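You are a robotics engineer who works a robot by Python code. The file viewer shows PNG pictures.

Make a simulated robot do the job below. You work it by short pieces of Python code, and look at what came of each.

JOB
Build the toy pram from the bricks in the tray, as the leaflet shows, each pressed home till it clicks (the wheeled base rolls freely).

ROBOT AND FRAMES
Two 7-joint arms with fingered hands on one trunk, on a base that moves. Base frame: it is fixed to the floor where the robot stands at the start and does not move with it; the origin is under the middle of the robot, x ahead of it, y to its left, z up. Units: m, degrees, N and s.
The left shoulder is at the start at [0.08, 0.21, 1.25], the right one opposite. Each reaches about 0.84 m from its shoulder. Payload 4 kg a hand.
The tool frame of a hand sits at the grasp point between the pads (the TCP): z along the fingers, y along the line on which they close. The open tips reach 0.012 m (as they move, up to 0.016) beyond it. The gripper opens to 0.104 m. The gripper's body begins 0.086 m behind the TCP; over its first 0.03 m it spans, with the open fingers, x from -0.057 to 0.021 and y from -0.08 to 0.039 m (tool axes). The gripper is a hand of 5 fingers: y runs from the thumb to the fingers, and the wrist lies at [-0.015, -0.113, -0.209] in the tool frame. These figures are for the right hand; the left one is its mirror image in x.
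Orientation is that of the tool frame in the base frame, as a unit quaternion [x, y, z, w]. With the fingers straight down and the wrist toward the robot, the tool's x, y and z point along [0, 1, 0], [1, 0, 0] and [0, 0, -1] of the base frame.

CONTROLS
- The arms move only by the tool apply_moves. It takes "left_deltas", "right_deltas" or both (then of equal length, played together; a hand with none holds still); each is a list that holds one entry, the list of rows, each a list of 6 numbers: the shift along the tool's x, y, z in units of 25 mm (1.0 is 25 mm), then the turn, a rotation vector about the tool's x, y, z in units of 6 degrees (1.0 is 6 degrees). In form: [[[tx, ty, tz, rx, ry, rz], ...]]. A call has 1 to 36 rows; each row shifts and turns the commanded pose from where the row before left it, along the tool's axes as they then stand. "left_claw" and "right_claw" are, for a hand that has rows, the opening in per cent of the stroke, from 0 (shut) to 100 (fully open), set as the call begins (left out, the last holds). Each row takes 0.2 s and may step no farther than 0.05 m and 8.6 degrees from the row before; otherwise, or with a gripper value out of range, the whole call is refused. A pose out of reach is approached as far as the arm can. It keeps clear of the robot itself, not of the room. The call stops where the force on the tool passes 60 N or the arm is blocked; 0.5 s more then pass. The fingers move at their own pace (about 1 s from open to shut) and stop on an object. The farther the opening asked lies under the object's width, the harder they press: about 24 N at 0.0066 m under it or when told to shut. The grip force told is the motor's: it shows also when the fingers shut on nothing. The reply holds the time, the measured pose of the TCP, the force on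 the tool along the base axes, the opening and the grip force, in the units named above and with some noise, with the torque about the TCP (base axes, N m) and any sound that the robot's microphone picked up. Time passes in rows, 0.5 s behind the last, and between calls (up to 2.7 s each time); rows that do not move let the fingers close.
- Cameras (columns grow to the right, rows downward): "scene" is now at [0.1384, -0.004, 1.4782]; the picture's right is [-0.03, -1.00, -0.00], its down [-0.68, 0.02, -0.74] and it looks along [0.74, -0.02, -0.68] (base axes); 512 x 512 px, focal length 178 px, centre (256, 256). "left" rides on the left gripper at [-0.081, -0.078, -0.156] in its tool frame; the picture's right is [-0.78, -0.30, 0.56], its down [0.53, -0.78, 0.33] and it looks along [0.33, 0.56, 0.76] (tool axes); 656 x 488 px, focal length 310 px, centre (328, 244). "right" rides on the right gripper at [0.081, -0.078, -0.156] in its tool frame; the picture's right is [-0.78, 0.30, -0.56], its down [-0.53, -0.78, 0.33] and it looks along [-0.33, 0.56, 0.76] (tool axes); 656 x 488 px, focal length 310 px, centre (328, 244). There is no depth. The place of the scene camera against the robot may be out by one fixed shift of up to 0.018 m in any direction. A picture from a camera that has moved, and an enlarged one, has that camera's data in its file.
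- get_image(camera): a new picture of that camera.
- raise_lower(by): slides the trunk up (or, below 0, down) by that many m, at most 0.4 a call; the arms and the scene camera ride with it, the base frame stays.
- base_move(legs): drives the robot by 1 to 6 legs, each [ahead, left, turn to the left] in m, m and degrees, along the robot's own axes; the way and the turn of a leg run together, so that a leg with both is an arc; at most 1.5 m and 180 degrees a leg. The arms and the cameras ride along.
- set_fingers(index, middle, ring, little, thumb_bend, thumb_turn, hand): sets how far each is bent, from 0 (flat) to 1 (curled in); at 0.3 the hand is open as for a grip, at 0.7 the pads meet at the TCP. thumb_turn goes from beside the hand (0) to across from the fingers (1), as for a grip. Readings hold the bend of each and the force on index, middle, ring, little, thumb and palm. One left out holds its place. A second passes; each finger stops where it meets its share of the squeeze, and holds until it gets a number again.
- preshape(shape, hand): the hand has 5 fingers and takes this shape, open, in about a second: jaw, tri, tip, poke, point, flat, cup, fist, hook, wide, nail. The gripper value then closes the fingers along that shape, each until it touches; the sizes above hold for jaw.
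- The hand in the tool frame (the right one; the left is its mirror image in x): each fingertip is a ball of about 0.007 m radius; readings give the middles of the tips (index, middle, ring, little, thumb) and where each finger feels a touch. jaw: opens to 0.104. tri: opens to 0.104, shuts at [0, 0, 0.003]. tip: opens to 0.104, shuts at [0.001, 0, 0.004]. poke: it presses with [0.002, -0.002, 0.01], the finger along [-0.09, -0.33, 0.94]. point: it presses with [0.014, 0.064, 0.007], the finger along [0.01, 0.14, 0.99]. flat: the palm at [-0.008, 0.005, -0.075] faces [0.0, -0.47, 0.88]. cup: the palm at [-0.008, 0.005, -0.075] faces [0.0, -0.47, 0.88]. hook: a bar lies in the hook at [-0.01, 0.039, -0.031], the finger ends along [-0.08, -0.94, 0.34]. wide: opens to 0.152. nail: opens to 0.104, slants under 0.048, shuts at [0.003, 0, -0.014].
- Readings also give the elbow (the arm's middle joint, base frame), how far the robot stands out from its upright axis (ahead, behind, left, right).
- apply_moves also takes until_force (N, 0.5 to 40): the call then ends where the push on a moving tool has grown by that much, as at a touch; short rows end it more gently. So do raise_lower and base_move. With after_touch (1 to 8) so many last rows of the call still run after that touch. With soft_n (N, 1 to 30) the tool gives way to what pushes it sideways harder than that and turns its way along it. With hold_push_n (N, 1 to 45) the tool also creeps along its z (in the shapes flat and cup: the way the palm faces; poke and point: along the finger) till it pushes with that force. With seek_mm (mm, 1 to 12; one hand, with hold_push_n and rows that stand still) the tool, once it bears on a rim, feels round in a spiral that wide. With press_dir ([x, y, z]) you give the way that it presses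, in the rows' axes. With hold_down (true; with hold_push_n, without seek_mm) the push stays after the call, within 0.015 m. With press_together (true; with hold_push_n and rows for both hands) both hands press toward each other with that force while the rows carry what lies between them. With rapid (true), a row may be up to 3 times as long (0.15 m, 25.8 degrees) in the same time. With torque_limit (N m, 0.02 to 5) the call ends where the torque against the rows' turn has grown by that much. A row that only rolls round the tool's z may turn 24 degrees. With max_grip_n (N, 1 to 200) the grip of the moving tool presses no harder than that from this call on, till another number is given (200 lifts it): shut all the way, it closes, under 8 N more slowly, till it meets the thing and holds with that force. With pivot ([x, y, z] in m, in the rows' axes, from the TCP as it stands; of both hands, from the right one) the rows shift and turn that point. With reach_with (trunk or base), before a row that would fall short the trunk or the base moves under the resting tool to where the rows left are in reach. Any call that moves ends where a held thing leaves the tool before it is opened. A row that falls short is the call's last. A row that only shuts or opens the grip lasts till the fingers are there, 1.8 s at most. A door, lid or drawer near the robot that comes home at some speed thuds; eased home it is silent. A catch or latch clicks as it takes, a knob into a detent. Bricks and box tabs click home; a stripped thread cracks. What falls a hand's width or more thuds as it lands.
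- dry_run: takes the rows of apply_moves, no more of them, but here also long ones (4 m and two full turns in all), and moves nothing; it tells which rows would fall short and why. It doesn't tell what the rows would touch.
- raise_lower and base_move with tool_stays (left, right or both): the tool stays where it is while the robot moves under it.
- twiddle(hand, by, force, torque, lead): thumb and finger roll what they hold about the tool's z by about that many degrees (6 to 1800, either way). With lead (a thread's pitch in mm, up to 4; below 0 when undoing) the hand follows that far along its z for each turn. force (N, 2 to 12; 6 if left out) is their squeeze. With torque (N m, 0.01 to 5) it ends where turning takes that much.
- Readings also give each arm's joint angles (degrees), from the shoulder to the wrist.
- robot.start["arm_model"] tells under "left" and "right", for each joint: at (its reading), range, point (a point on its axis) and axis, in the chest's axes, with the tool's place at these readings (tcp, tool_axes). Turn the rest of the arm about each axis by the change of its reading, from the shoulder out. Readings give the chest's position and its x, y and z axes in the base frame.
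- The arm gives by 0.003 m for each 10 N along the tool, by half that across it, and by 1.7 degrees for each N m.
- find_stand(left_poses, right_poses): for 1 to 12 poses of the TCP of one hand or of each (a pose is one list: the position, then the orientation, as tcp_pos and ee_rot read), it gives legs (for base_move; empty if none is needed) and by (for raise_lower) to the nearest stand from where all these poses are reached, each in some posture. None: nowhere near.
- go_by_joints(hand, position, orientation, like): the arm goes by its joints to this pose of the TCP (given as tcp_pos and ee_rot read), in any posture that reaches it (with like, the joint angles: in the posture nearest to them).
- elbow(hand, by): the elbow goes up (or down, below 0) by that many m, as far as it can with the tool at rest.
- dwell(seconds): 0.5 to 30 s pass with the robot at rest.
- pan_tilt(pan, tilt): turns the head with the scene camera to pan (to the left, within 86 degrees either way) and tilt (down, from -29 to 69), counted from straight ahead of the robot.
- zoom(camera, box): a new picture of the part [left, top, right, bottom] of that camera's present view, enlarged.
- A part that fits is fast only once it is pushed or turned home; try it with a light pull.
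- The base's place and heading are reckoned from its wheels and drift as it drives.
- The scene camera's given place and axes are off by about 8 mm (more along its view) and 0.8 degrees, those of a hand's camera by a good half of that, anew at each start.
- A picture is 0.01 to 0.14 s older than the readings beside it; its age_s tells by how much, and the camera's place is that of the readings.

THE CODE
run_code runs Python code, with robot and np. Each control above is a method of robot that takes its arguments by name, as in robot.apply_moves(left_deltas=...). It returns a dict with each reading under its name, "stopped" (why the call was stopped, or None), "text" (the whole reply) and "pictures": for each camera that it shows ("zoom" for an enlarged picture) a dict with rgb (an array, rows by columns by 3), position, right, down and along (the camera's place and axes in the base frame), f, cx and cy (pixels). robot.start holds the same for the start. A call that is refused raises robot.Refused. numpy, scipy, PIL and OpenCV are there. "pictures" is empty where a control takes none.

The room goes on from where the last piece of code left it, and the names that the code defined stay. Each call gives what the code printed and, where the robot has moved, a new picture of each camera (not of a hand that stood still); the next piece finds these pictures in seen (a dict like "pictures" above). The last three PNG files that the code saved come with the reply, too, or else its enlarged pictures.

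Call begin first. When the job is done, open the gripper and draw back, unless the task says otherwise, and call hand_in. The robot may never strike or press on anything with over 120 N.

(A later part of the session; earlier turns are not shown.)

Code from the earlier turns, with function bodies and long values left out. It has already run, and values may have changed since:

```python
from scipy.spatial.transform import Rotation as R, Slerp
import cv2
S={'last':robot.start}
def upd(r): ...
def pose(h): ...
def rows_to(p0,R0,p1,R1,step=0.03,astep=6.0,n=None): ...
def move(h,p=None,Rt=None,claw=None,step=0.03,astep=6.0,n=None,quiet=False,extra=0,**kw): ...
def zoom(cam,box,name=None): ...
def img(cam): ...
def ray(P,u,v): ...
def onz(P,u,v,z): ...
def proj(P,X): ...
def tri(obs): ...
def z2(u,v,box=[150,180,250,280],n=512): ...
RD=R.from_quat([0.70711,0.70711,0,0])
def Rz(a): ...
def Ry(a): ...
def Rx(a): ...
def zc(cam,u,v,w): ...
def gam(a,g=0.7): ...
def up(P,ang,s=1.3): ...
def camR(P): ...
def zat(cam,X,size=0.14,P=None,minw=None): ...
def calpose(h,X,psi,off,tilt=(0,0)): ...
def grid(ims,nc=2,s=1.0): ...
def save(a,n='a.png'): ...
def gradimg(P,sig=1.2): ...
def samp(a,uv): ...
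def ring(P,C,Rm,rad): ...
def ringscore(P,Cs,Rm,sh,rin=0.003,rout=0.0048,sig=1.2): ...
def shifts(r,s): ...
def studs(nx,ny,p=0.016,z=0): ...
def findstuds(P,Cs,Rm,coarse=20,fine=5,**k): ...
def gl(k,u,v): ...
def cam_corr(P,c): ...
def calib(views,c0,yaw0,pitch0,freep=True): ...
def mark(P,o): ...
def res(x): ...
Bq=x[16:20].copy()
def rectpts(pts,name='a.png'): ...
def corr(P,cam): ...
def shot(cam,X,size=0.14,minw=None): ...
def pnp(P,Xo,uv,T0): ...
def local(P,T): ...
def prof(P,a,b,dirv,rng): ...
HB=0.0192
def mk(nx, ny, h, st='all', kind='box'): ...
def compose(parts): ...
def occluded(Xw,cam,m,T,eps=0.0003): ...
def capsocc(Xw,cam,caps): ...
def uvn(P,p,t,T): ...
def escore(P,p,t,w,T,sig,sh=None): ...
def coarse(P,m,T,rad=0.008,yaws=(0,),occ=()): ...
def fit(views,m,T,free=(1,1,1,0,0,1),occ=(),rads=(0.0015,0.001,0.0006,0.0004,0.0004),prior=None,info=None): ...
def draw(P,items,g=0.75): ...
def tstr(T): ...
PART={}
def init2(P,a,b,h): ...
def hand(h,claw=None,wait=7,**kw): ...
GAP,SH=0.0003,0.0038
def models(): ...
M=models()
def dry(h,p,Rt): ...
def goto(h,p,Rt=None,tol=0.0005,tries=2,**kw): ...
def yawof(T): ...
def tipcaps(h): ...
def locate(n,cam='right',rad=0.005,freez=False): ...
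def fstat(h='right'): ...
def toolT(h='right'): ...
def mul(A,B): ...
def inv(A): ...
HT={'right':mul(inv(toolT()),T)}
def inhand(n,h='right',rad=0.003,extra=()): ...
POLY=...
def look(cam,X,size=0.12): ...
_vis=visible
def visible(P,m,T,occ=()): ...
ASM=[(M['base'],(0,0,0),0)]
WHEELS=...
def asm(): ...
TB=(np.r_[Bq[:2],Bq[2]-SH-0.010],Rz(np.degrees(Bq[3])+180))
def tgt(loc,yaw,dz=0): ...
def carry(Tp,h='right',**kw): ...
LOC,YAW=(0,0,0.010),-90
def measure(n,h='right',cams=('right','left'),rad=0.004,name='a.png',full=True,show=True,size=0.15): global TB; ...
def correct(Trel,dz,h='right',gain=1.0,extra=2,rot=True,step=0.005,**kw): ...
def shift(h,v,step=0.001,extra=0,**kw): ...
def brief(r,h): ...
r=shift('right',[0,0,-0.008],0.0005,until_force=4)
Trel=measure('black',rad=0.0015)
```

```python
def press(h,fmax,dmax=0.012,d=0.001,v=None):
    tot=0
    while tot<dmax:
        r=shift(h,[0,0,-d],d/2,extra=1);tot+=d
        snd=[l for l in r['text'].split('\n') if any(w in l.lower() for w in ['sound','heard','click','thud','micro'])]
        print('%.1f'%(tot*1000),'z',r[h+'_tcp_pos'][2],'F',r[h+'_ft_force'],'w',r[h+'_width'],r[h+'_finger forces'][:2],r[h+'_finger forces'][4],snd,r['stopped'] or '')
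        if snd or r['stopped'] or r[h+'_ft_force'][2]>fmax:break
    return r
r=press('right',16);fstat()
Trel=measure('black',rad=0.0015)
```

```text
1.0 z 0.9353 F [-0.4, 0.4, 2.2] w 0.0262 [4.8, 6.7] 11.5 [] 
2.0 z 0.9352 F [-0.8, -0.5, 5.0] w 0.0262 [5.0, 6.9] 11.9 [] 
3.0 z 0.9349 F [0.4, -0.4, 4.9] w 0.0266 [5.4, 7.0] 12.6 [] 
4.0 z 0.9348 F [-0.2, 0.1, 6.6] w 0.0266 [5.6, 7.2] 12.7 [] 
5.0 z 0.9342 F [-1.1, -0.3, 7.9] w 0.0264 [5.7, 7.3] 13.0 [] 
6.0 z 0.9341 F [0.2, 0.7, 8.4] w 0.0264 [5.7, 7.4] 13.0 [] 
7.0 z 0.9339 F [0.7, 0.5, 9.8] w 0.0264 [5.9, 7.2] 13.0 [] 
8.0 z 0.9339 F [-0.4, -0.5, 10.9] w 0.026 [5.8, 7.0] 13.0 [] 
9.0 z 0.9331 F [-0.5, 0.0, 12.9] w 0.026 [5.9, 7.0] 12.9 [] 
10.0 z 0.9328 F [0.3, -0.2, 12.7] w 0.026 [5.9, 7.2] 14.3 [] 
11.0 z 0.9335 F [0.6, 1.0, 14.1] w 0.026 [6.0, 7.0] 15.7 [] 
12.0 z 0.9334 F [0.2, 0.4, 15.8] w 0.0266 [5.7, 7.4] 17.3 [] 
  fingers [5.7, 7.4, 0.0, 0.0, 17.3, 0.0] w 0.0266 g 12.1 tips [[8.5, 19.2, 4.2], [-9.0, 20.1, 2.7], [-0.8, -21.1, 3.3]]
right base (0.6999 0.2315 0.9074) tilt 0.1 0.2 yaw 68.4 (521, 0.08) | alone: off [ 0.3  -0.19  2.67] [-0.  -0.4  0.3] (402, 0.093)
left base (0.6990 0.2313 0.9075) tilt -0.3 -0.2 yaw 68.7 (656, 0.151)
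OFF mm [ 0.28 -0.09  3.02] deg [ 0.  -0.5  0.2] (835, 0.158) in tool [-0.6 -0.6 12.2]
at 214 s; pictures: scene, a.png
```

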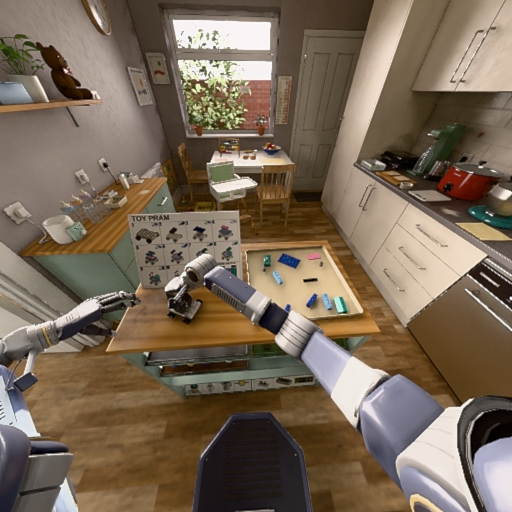

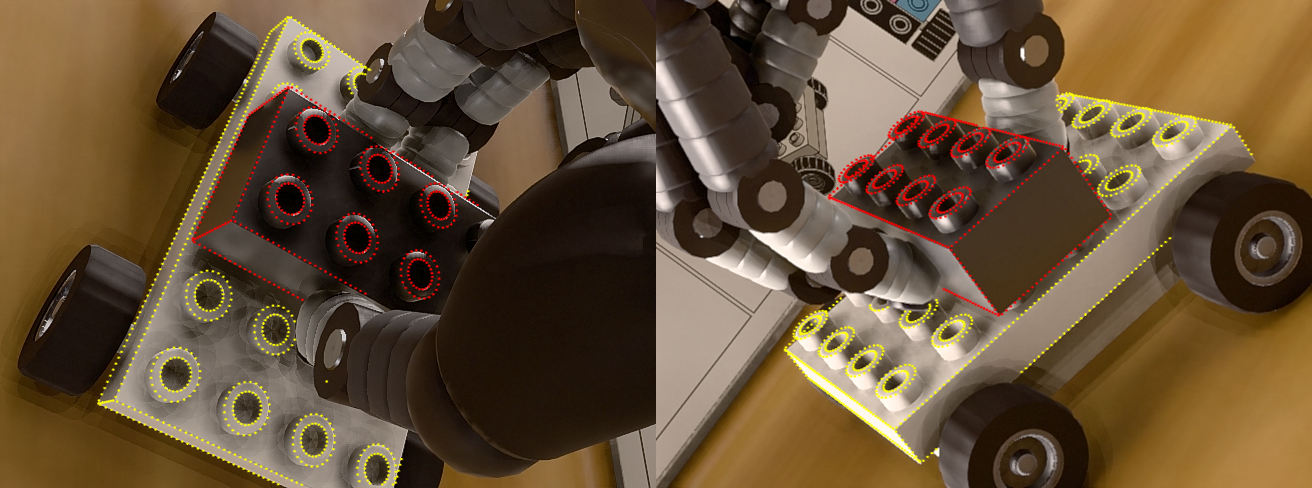

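```python
def unload(h='right',fz=2.0):
    for i in range(6):
        f=S['last'][h+'_ft_force'][2]
        if f<fz:break
        r=shift(h,[0,0,max(0.001,(f-1)/1.6*0.001*0.8)],0.002,extra=2)
    brief(S['last'],h)
unload()
hand('right',44,wait=6)
shift('right',[0,0,0.05],0.008,extra=1)
upd(robot.preshape(shape='poke',hand='right'));brief(S['last'],'right');print(S['last']['right_fingertips'])
def check(n,cams=('right','left'),rad=0.003,name='a.png',T0=None,size=0.15,show=True,sig=(.003,.05)):
    global TB
    m=M[PART[n][0]];A=asm();views=[];Trel=T0 if T0 is not None else (np.array(LOC,float)+[0,0,0.002],Rz(YAW));I=(np.zeros(3),R.identity())
    for k,c in enumerate(cams):
        P=look(c,TB[0]+[0,0,LOC[2]*0.8],size)
        Tb=TB if k==0 else S.get('TB'+c,TB)
        if rad: Tb=coarse(P,A,Tb,rad,(-1,0,1),occ=[(m,mul(Tb,Trel))])
        Tb=fit([P],A,Tb,(1,1,1,0,0,1),occ=[(m,mul(Tb,Trel))]);Tb=fit([P],A,Tb,(1,1,1,1,1,1),occ=[(m,mul(Tb,Trel))],rads=(0.0005,0.0004),prior=[.01]*3+[.02,.02,1])
        if k==0:TB=Tb
        else:S['TB'+c]=Tb
        print(c,'base',tstr(Tb),S['fit'])
        Q=local(P,Tb);Q['caps']=[(Tb[1].inv().apply(C-Tb[0]),r) for C,r in P['caps']];views.append(Q)
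    best=max([(sum(escore(Q,*visible(Q,m,(Trel[0]+[0,0,dz],Trel[1]),[(A,I)]),(Trel[0]+[0,0,dz],Trel[1]),1.5)[0] for Q in views),dz) for dz in np.arange(-0.002,0.0026,0.0005)])
    Trel=(Trel[0]+[0,0,best[1]],Trel[1])
    Trel=fit(views,m,Trel,(1,1,1,1,1,m['kind']!='round'),occ=[(A,I)],prior=[sig[0]]*3+[sig[1]]*3)
    print('OFF mm',((Trel[0]-LOC)*1000).round(2),'deg',(Trel[1]*Rz(-YAW)).as_rotvec(degrees=True).round(1),S['fit'])
    if show: save(grid([draw(Q,[(m,Trel),(A,I)]) for Q in views],len(views)),name)
    S['views']=views
    return Trel
Trel=check('black')
```

```text
right t 216.7 pos [0.6999, 0.2299, 0.9346] F [-0.4, -0.2, 1.1] w 0.0262 g 12.4 stop: 
right t 222.3 pos [0.6993, 0.2308, 0.9828] F [0.4, -0.2, 0.7] w 0.0002 g 0.1 stop: 
[[0.002, 0.0046, 0.0046], [-0.0085, -0.003, -0.0439], [-0.0248, -0.0072, -0.0494], [-0.0385, -0.0084, -0.0546], [0.0096, 0.0006, -0.0382]]
right base (0.6982 0.2281 0.9079) tilt 0.4 0.9 yaw 69.1 (384, 0.154)
left base (0.6964 0.2274 0.9070) tilt -0.2 -0.2 yaw 68.6 (782, 0.153)
OFF mm [ 0.15 -0.49  2.88] deg [ 0.2 -0.7 -0.2] (709, 0.149)
at 222 s; pictures: scene, right, a.png
```

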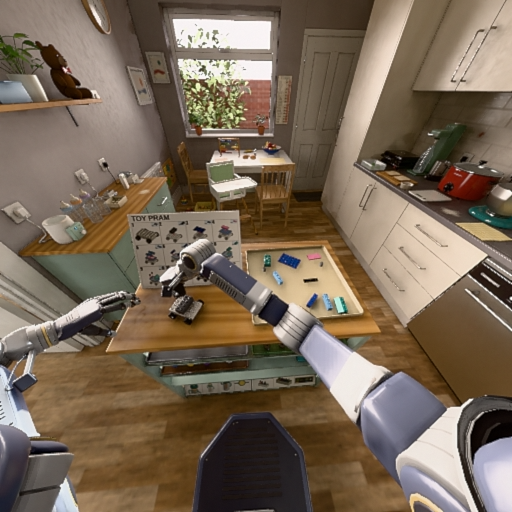

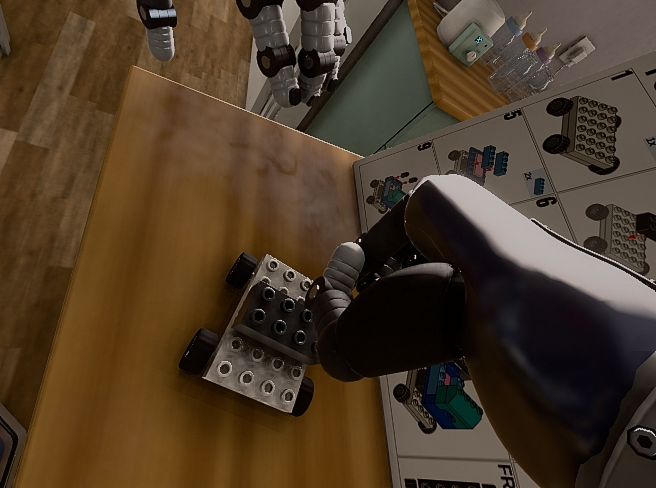

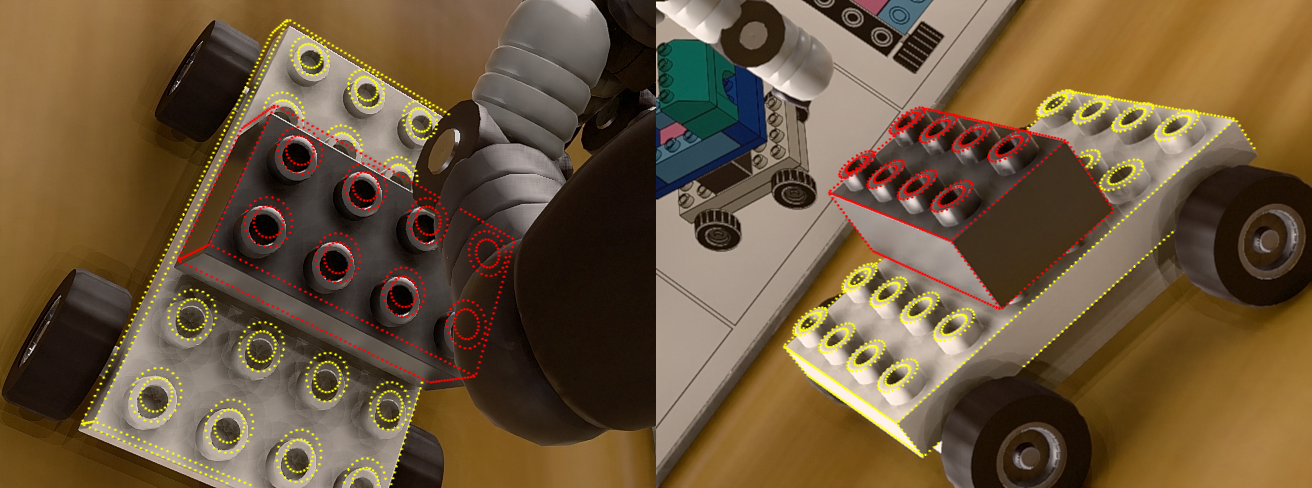

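```python
Trel=check('black',rad=0.008,show=False)
PK=np.array([0.002,0.003,0.0045])
def poke_to(h,loc,Rt,above=0.006):
    # loc: point on the top surface in the pram's frame; ball centre goes 7 mm + above over it
    pk=PK*([1,1,1] if h=='right' else [-1,1,1])
    X=TB[0]+TB[1].apply(loc)+[0,0,0.007+above]
    return goto(h,X-Rt.apply(pk),Rt,step=0.01)
Rp=Rz(yawof(TB))*RD
poke_to('right',(0,0,0.010+HB+0.003),Rp,0.008)
r=shift('right',[0,0,-0.015],0.001,until_force=3);brief(r,'right')
P=look('left',TB[0]+[0,0,0.03],0.13)
r=press('right',40,dmax=0.035,d=0.002)
P2_=look('left',TB[0]+[0,0,0.03],0.13);save(grid([P,P2_]))
```

```text
right base (0.6982 0.2266 0.9077) tilt 0.2 0.2 yaw 68.4 (795, 0.082)
left base (0.6963 0.2274 0.9070) tilt -0.2 -0.2 yaw 68.6 (781, 0.145)
OFF mm [ 0.1  -0.04  3.03] deg [-0.  -0.4 -0. ] (996, 0.145)
right t 228.1 pos [0.7008, 0.2241, 0.9498] F [0.5, -0.6, 1.1] w 0.0002 g 0.1 stop: stopped in row 14 (right hand): the force on the tool changed by as much as was asked; the commanded pose now 
2.0 z 0.95 F [-0.4, -0.4, 3.8] w 0.0002 [3.7, 0.1] 0.1 [] 
4.0 z 0.949 F [1.0, -0.3, 5.0] w 0.0002 [5.3, 0.0] 0.0 [] 
6.0 z 0.9501 F [1.0, -0.2, 10.5] w 0.0002 [10.8, 0.0] 0.1 [] 
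8.0 z 0.9482 F [0.4, -0.4, 10.9] w 0.0002 [11.0, 0.0] 0.0 [] 
10.0 z 0.9462 F [2.1, 0.2, 9.0] w 0.0002 [10.7, 0.0] 0.0 [] 
12.0 z 0.9459 F [2.5, -0.6, 13.2] w 0.0002 [14.5, 0.0] 0.0 [] 
14.0 z 0.944 F [1.2, 0.2, 14.1] w 0.0002 [16.2, 0.0] 0.0 [] 
16.0 z 0.9426 F [0.8, -0.6, 16.5] w 0.0002 [16.1, 0.1] 0.0 [] 
18.0 z 0.942 F [1.1, -1.5, 18.4] w 0.0002 [19.9, 0.0] 0.0 [] 
20.0 z 0.9416 F [1.8, -0.6, 19.0] w 0.0002 [23.3, 0.0] 0.0 [] 
22.0 z 0.9417 F [2.4, -0.2, 21.8] w 0.0002 [25.6, 0.1] 0.0 [] 
24.0 z 0.9415 F [2.9, -1.6, 22.9] w 0.0002 [28.5, 0.0] 0.0 ['heard: click']
at 240 s; pictures: scene, right, a.png
```

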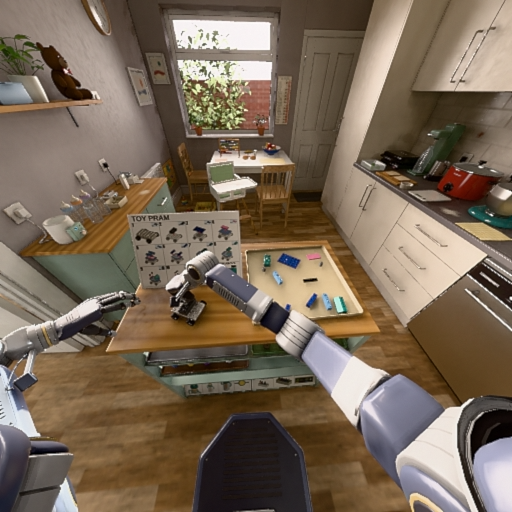

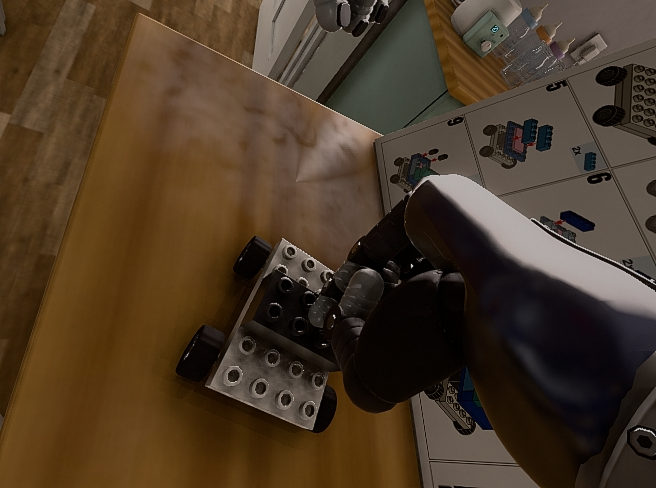

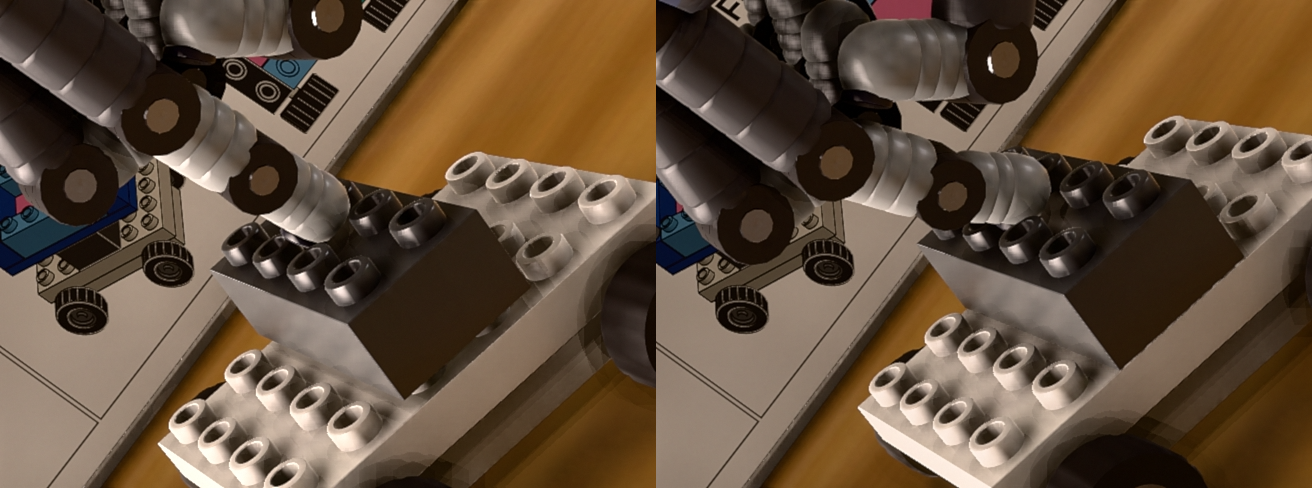

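```python
print(S['last']['right_fingertips'][0])
shift('right',[0,0,0.03],0.0015);shift('right',[0,0,0.04],0.01,extra=2)
upd(robot.preshape(shape='tri',hand='right'));hand('right',90)
upd(robot.dwell(seconds=2))
Trel=check('black',rad=0.015,T0=(np.array(LOC,float),Rz(YAW)))
```

```text
[0.005, -0.0113, -0.0032]
right base (0.6962 0.2215 0.9068) tilt 0.3 0.0 yaw 68.5 (908, 0.081)
left base (0.6962 0.2231 0.9059) tilt -0.2 -0.2 yaw 68.7 (747, 0.138)
OFF mm [ 0.31 -0.08 -0.02] deg [-0.3 -0.6  0. ] (962, 0.157)
at 250 s; pictures: scene, right, a.png
```

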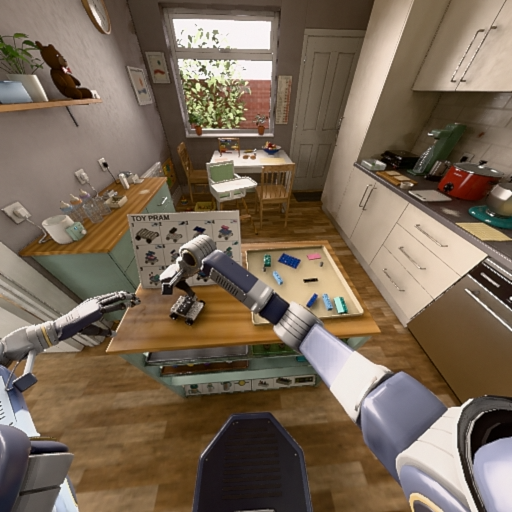

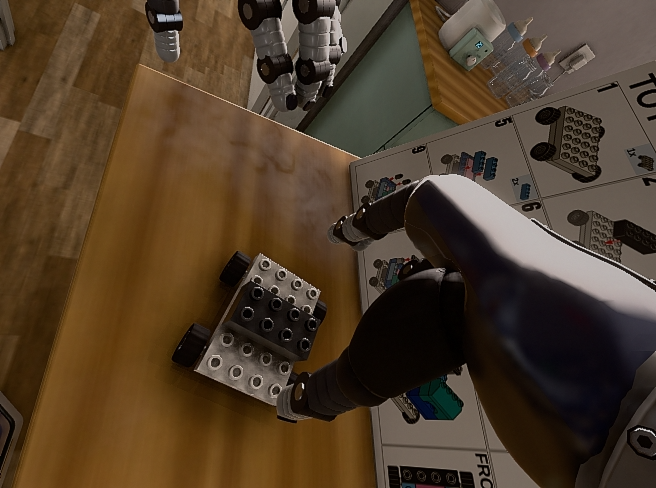

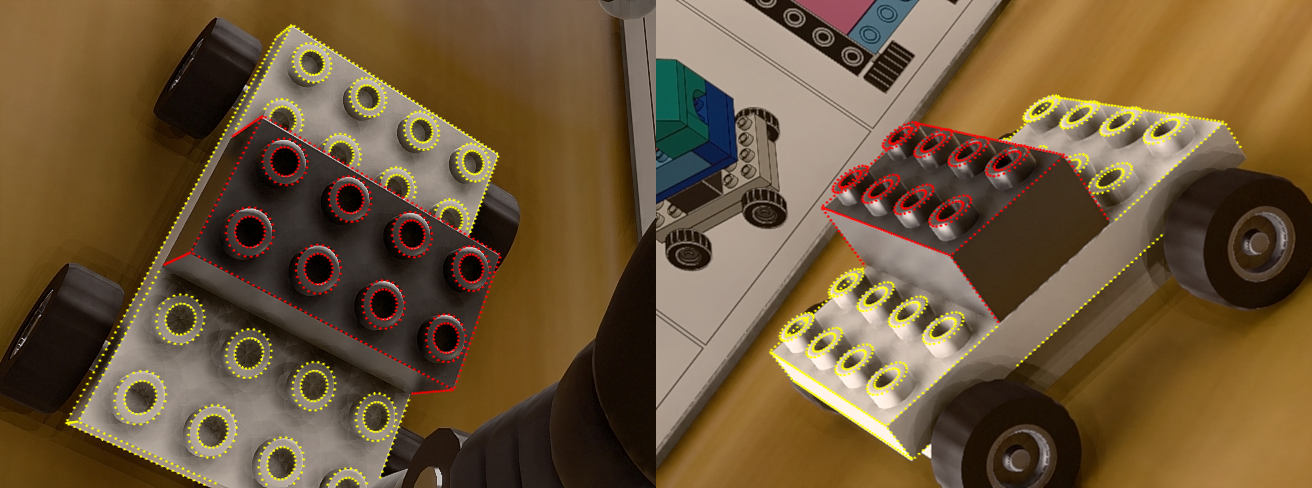

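```python
ASM.append((M['black'],LOC,YAW))
move('right',[0.72,0.05,1.03],Rz(30)*RD,quiet=True)
T=PART['plate'][1];Rg=Rz(yawof(T)+90)*RD
move('right',np.r_[T[0][:2],1.0],Rg,claw=76,quiet=True)
goto('right',np.r_[T[0][:2],0.94],Rg)
P,m,T=locate('plate',rad=0.006,freez=True)
upd(robot.preshape(shape='poke',hand='left'))
LOBS=(np.array([0.645,0.345,0.96]),Rz(-20)*Ry(-45)*RD)
print(dry('left',*LOBS));move('left',*LOBS);print(S['last']['left_joint angles'],S['last']['left_elbow'])
save(draw(P,[(m,T)]))
```

```text
plate (0.9464 -0.2037 0.8876) tilt 0.0 0.0 yaw -123.3 (1404, 0.11)
every row is in reach
left t 260.2 pos [0.6452, 0.3446, 0.9596] F [0.1, 0.9, 0.4] w 0.0 g 0.2 stop: 
[92.4, -1.3, -33.2, 102.1, 79.2, -80.9, -77.7] [0.284, 0.1875, 0.953]
at 260 s; pictures: scene, right, left, a.png
```

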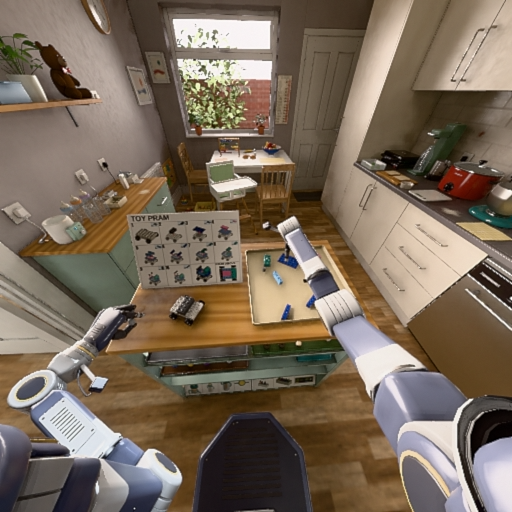

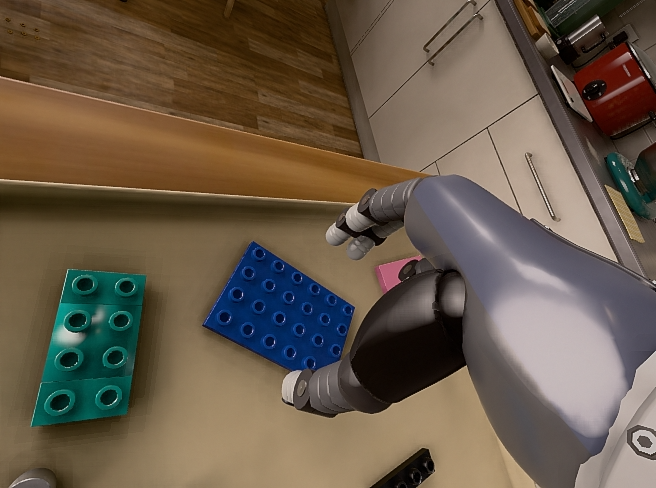

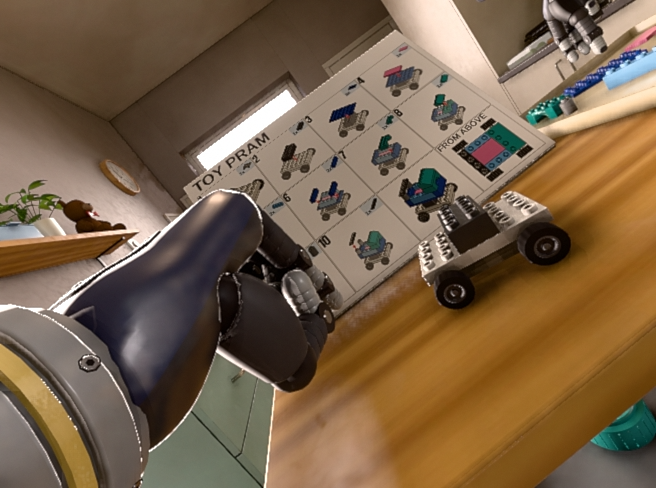

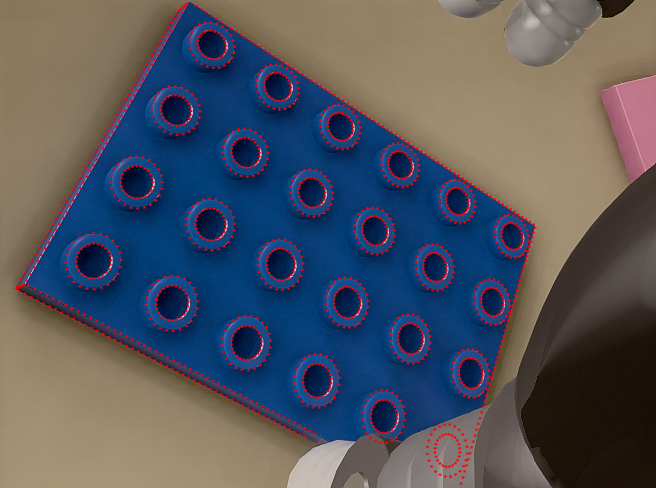

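```python
r=upd(robot.elbow(hand='left',by=0.1));print(r['left_elbow'],r['left_joint angles'])
Rg=Rz(yawof(T)+90)*RD
goto('right',np.r_[T[0][:2],0.912],Rg)
P,m,T=locate('plate',rad=0.003,freez=True)
goto('right',np.r_[T[0][:2],0.908],Rg)
r=shift('right',[0,0,-0.014],0.001,until_force=2.5);brief(r,'right');fstat()
r=hand('right',55,wait=10,max_grip_n=4,hold_push_n=2);brief(r,'right');fstat()
P,m,T=locate('plate',rad=0.003,freez=True)
save(grid([draw(P,[(m,T)]),shot('left',T[0],0.12)]))
```

```text
[0.2314, 0.2244, 0.9588] [-31.3, -10.9, 80.8, 102.0, 88.3, -69.3, -76.2]
plate (0.9453 -0.2039 0.8883) tilt 0.0 0.0 yaw -123.2 (1214, 0.11)
right t 270.9 pos [0.9435, -0.204, 0.9008] F [-0.2, -0.8, 1.9] w 0.0787 g 0.1 stop: stopped in row 13 (right hand): the force on the tool changed by as much as was asked; the commanded pose now 
  fingers [0.1, 1.3, 0.0, 0.0, 0.1, 0.0] w 0.0787 g 0.1 tips [[8.3, 47.3, 3.6], [-8.0, 45.8, 3.9], [0.3, -47.2, 3.1]]
right t 274.1 pos [0.9432, -0.2036, 0.9009] F [0.1, 0.6, 3.2] w 0.0602 g 4.0 stop: 
  fingers [1.5, 2.6, 0.1, 0.1, 3.0, 0.0] w 0.0602 g 4.0 tips [[9.0, 37.2, 3.8], [-7.4, 37.8, 3.9], [-0.7, -36.2, 3.1]]
plate (0.9458 -0.2041 0.8882) tilt 0.0 0.0 yaw -123.1 (1055, 0.111)
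at 274 s; pictures: scene, right, a.png
```

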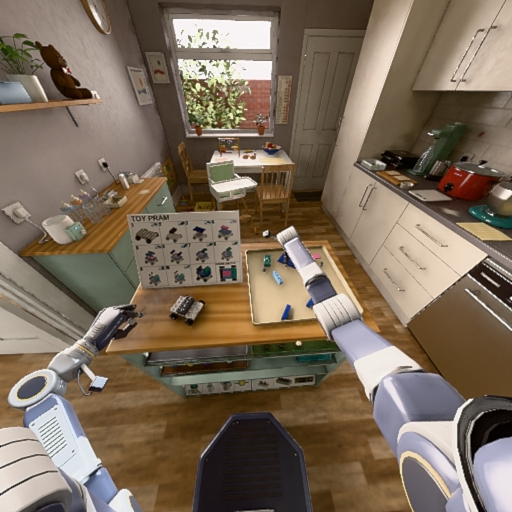

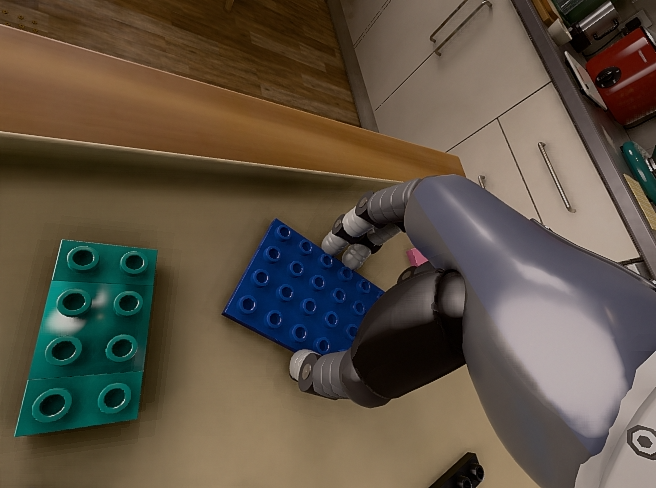

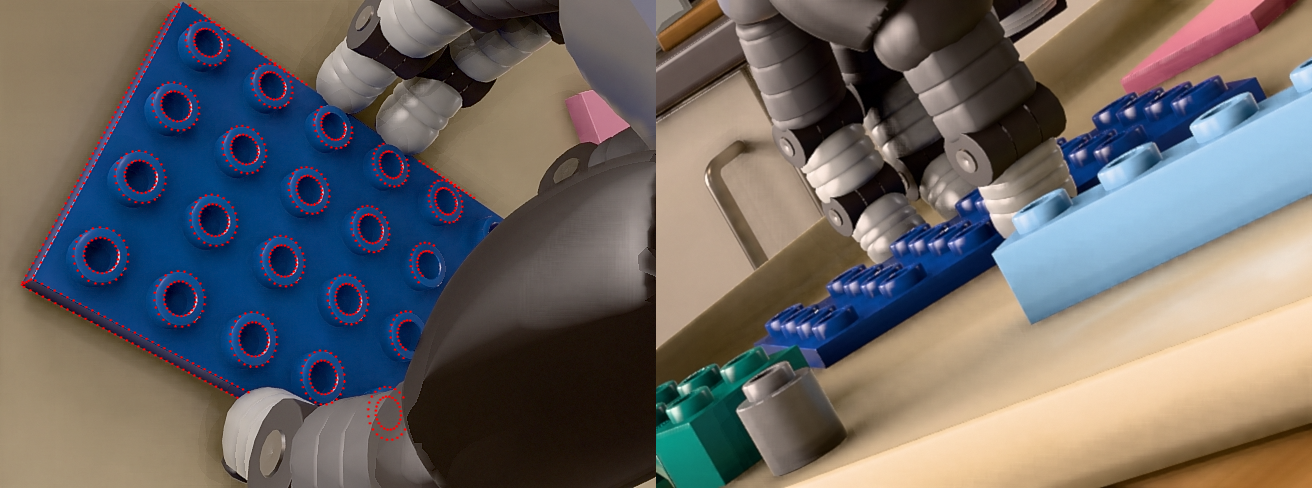

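```python
HT['right']=mul(inv(toolT()),T)
r=shift('right',[0,0,0.010],0.002,extra=3);brief(r,'right');fstat()
P,m,T=inhand('plate',rad=0.004)
r=hand('right',None,wait=10);fstat()
P,m,T=inhand('plate',rad=0)
save(draw(P,[(m,T)]))
```

```text
right t 275.8 pos [0.9429, -0.2026, 0.91] F [0.4, -0.3, -1.1] w 0.0572 g 0.0 stop: stopped in row 7 (right hand): the held thing left the tool; the commanded pose is now the measured one
  fingers [0.1, 0.0, 0.0, 0.0, 0.0, 0.0] w 0.0572 g 0.0 tips [[8.2, 35.3, 4.0], [-8.1, 36.5, 3.6], [-0.7, -36.2, 3.1]]
held (0.9425 -0.1986 0.8931) tilt -1.4 -0.2 yaw -123.4 (730, 0.128) in tool [ 2.2 -3.  15.7]
  fingers [0.1, 0.0, 0.0, 0.0, 0.0, 0.0] w 0.0575 g 0.2 tips [[8.2, 35.3, 4.0], [-8.1, 36.5, 3.6], [-0.7, -36.2, 3.1]]
held (0.9425 -0.1986 0.8932) tilt -1.4 -0.1 yaw -123.4 (708, 0.129) in tool [ 2.1 -3.  15.5]
at 278 s; pictures: scene, right, a.png
```

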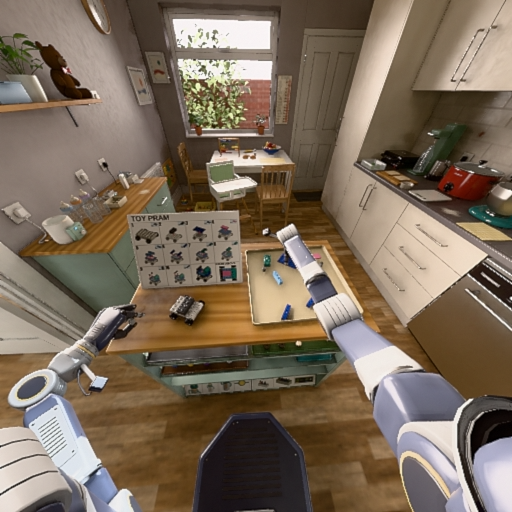

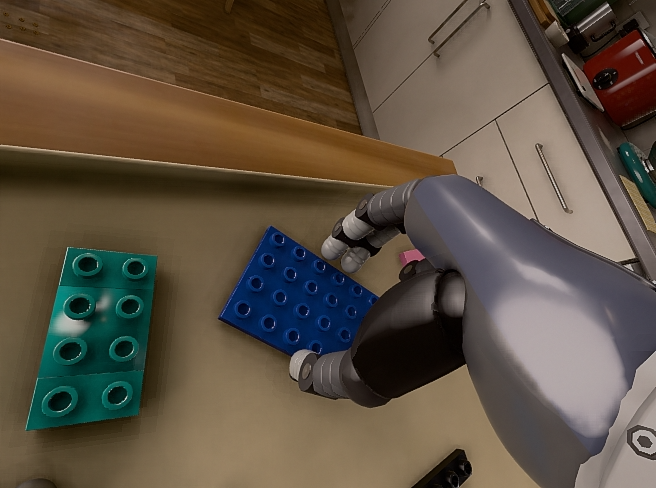

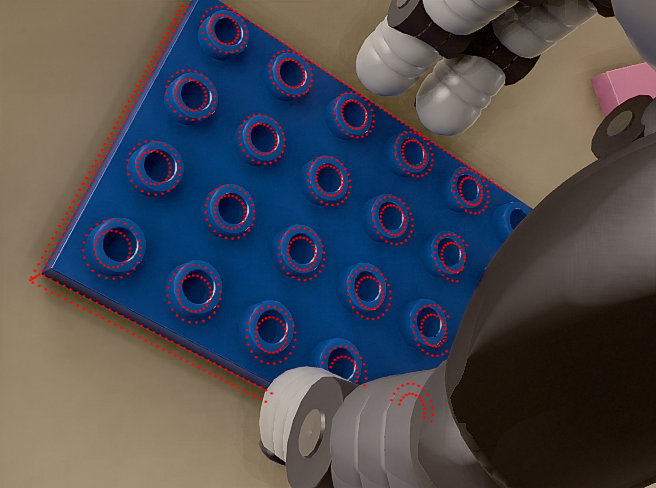

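```python
hand('right',76);shift('right',[0,0,0.10],0.02)
move('right',[0.75,-0.02,1.03],Rz(10)*RD,quiet=True)
goto('right',np.array([0.60,0.10,0.99]),Rz(32)*RD)
ims=[]
for shp,c in [('tri',62),('tri',93),('wide',63),('nail',62),('nail',54),('nail',32)]:
    upd(robot.preshape(shape=shp,hand='right'));r=hand('right',c)
    print(shp,c,r['right_width'],(np.array(r['right_fingertips'])*1000).round(1)[[0,1,4]].tolist())
    p,Rr=pose('right');P=shot('left',p+[0,0,0.01],0.15)
    # rectify on the tool's y-z plane
    yy,zz=np.meshgrid(np.arange(-0.075,0.075,0.0002),np.arange(-0.04,0.02,0.0002))
    X=Rr.apply(np.stack([0*yy.ravel()+0.004,-yy.ravel(),zz.ravel()],1))+p
    a=gam(samp(P['rgb'],proj(P,X).reshape(*yy.shape,2)),.7).copy()
    for t in np.array(r['right_fingertips'])[[0,4]]: cv2.circle(a,(int((0.075-t[1])/0.0002),int((t[2]+0.04)/0.0002)),35,(255,0,0),1)
    ims.append(a)
save(grid(ims,2))
```

```text
tri 62 0.0658 [[8.8, 38.9, 2.9], [-7.6, 40.8, 3.7], [-0.2, -39.8, 2.7]]
tri 93 0.0964 [[8.7, 54.6, 3.9], [-9.3, 54.8, 3.4], [0.6, -55.9, 3.6]]
wide 63 0.0963 [[6.1, 54.9, 4.6], [-10.9, 54.8, 3.8], [-0.2, -56.3, 2.6]]
nail 62 0.0649 [[0.2, 39.2, -0.6], [-8.6, -3.9, -46.6], [0.0, -40.3, -1.2]]
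nail 54 0.0567 [[-0.4, 35.3, -7.4], [-8.6, -3.9, -46.6], [0.5, -36.5, -8.2]]
nail 32 0.034 [[2.5, 23.8, -14.6], [-8.6, -3.9, -46.6], [1.5, -24.6, -16.0]]
at 308 s; pictures: scene, right, a.png
```

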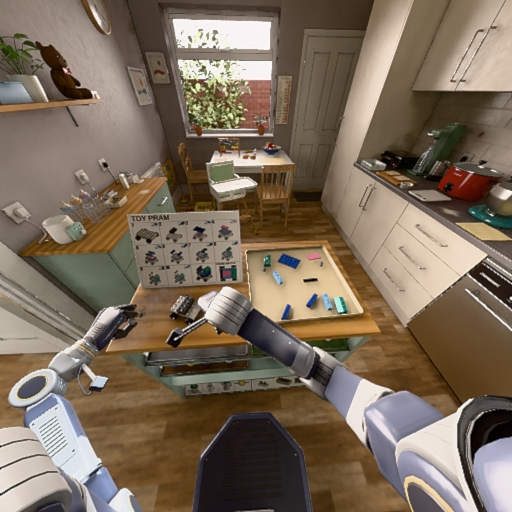

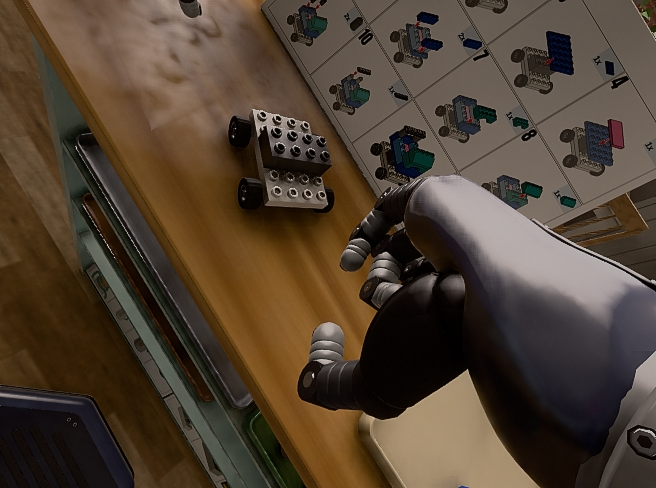

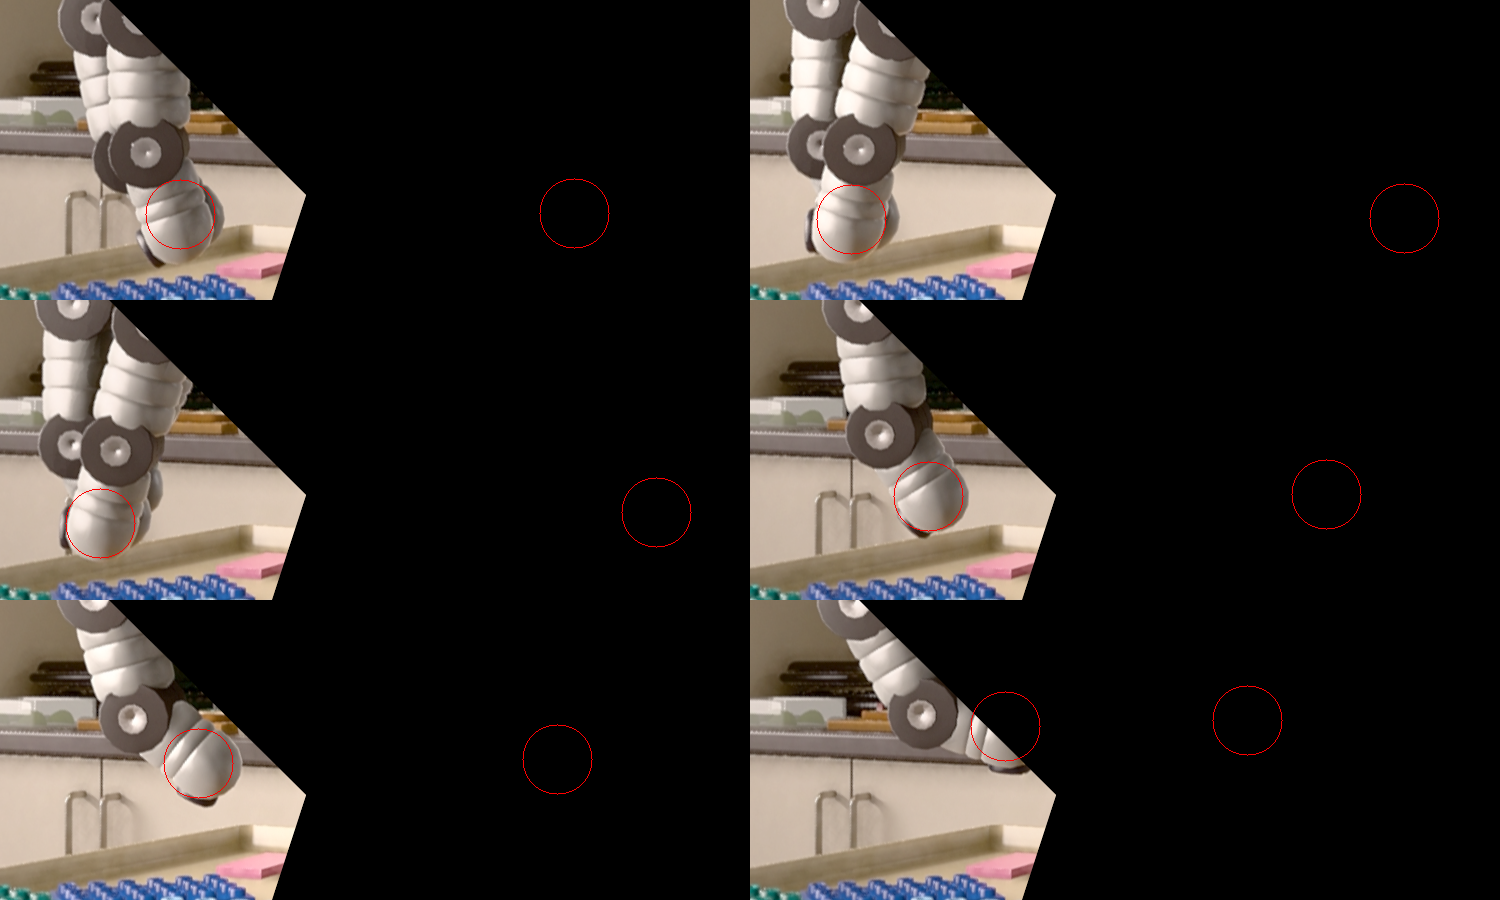

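```python
upd(robot.preshape(shape='tri',hand='right'))
move('right',[0.75,-0.02,1.03],Rz(10)*RD,claw=74,quiet=True)
T=PART['plate'][1];Rg=Rz(yawof(T)+90)*RD
move('right',np.r_[T[0][:2],0.98],Rg,quiet=True)
goto('right',np.r_[T[0][:2],0.915],Rg)
P,m,T=locate('plate',rad=0.006,freez=True);Rg=Rz(yawof(T)+90)*Ry(-0.6)*RD
goto('right',np.r_[T[0][:2],0.908],Rg)
r=shift('right',[0,0,-0.014],0.001,until_force=2.5);brief(r,'right');fstat()
r=hand('right',None,wait=12,hold_push_n=8);brief(r,'right');fstat();print(tstr(toolT()))
```

```text
plate (0.9446 -0.2025 0.8886) tilt 0.0 0.0 yaw -123.1 (1186, 0.11)
right t 320.6 pos [0.9449, -0.203, 0.9001] F [0.5, 0.1, 0.8] w 0.0758 g 0.2 stop: stopped in row 12 (right hand): the force on the tool changed by as much as was asked; the commanded pose now 
  fingers [0.0, 0.1, 0.0, 0.0, 0.1, 0.0] w 0.0758 g 0.2 tips [[7.7, 45.1, 3.5], [-9.1, 45.5, 4.1], [-0.8, -47.5, 2.3]]
right t 323.3 pos [0.9461, -0.202, 0.9007] F [-1.0, 0.8, 7.5] w 0.074 g 0.7 stop: 
  fingers [0.1, 3.0, 0.0, 0.1, 4.2, 0.1] w 0.074 g 0.7 tips [[9.1, 45.5, 4.0], [-9.0, 43.5, 4.0], [-1.1, -46.9, 3.2]]
(0.9454 -0.2020 0.8993) tilt 179.1 -0.2 yaw 57.4
at 323 s; pictures: scene, right, 479_zoom.png
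```

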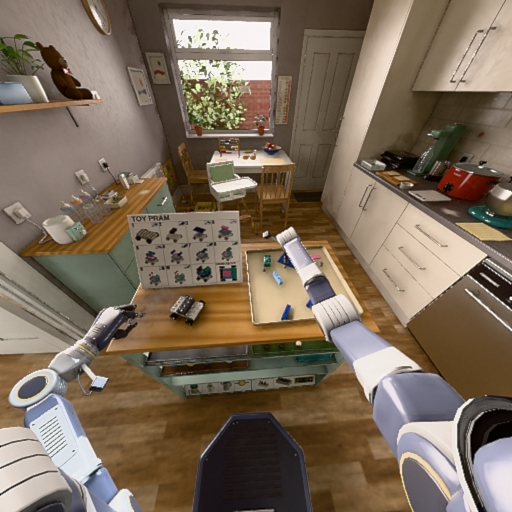

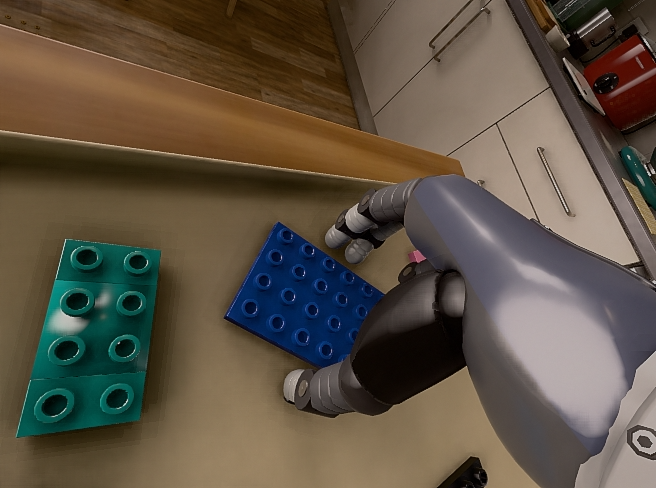

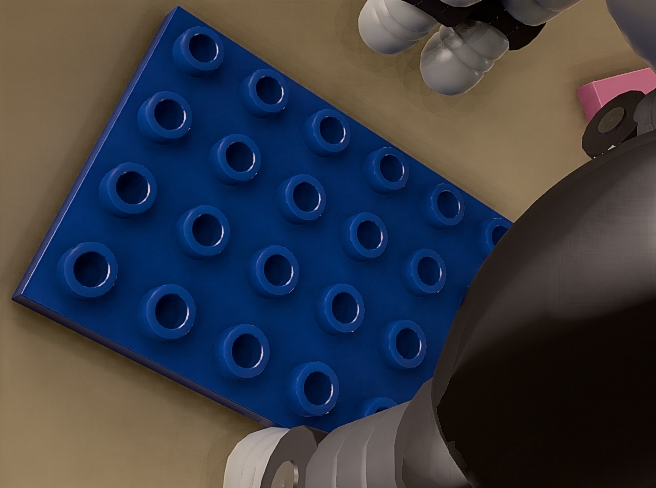

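```python
r=upd(robot.apply_moves(right_deltas=[[[0,0,0,0,-0.25,0]]+[[0]*6]*5],hold_push_n=6));brief(r,'right');fstat()
r=hand('right',45,wait=12,max_grip_n=8,hold_push_n=6);brief(r,'right');fstat()
P,m,T=locate('plate',rad=0.003,freez=True);HT['right']=mul(inv(toolT()),T);print(HT['right'][0])
ims=[shot('right',T[0],0.1)]
for i in range(5):
    r=shift('right',[0,0,0.002],0.001,extra=1);brief(r,'right');fstat()
    if r['stopped']:break
ims.append(shot('right',T[0],0.1))
P,m,T2=inhand('plate',rad=0.002)
save(grid([gam(i['rgb']) for i in ims]+[draw(P,[(m,T2)])],3,0.8))
```

```text
right t 324.7 pos [0.9461, -0.2018, 0.9006] F [0.3, 2.0, 6.2] w 0.074 g 0.4 stop: 
  fingers [0.1, 3.0, 0.0, 0.0, 3.2, 0.0] w 0.074 g 0.4 tips [[9.1, 45.5, 4.0], [-9.3, 44.0, 4.6], [-1.1, -46.9, 3.2]]
right t 327.5 pos [0.9444, -0.2034, 0.9005] F [0.1, 0.3, 6.4] w 0.0584 g 4.9 stop: 
  fingers [2.0, 2.2, 0.0, 0.1, 8.8, 0.0] w 0.0584 g 4.9 tips [[8.8, 35.0, 4.2], [-8.4, 35.3, 4.0], [0.5, -39.9, 3.3]]
plate (0.9423 -0.2029 0.8881) tilt 0.0 0.0 yaw -123.5 (1053, 0.11)
[ 0.0001 -0.0017  0.0117]
right t 328.2 pos [0.9444, -0.2033, 0.9007] F [0.4, -0.4, 3.9] w 0.0584 g 5.0 stop: 
  fingers [2.3, 2.3, 0.0, 0.1, 5.2, 0.0] w 0.0584 g 5.0 tips [[8.8, 35.0, 4.2], [-8.4, 35.3, 4.0], [0.5, -39.9, 3.3]]
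right t 328.9 pos [0.9449, -0.2046, 0.9023] F [0.1, 0.5, 2.9] w 0.0576 g 4.6 stop: 
  fingers [2.1, 2.2, 0.0, 0.1, 4.0, 0.0] w 0.0576 g 4.6 tips [[8.8, 35.0, 4.2], [-9.6, 35.2, 4.4], [-0.3, -37.3, 2.7]]
right t 329.7 pos [0.9436, -0.2041, 0.9033] F [-0.4, -0.2, 2.3] w 0.0559 g 5.0 stop: 
  fingers [1.4, 1.5, 0.0, 0.1, 3.6, 0.1] w 0.0559 g 5.0 tips [[9.5, 33.6, 4.2], [-9.1, 34.4, 4.5], [0.2, -36.9, 3.6]]
right t 330.7 pos [0.9446, -0.2038, 0.9051] F [0.9, -1.0, 2.7] w 0.0484 g 4.8 stop: 
  fingers [1.8, 2.5, 0.1, 0.0, 4.4, 0.0] w 0.0484 g 4.8 tips [[8.0, 30.7, 3.0], [-9.3, 30.7, 3.4], [0.4, -31.4, 3.3]]
right t 331.8 pos [0.9438, -0.2042, 0.907] F [1.0, -0.2, 2.8] w 0.0433 g 1.2 stop: 
  fingers [1.0, 1.8, 0.0, 0.0, 2.0, 0.0] w 0.0433 g 1.2 tips [[8.3, 27.3, 4.2], [-9.0, 27.0, 3.1], [1.0, -29.6, 2.8]]
held (0.9433 -0.2014 0.8998) tilt -4.6 0.8 yaw -123.8 (284, 0.072) in tool [ 2.6 -2.3  9.4]
at 332 s; pictures: scene, right, a.png
```

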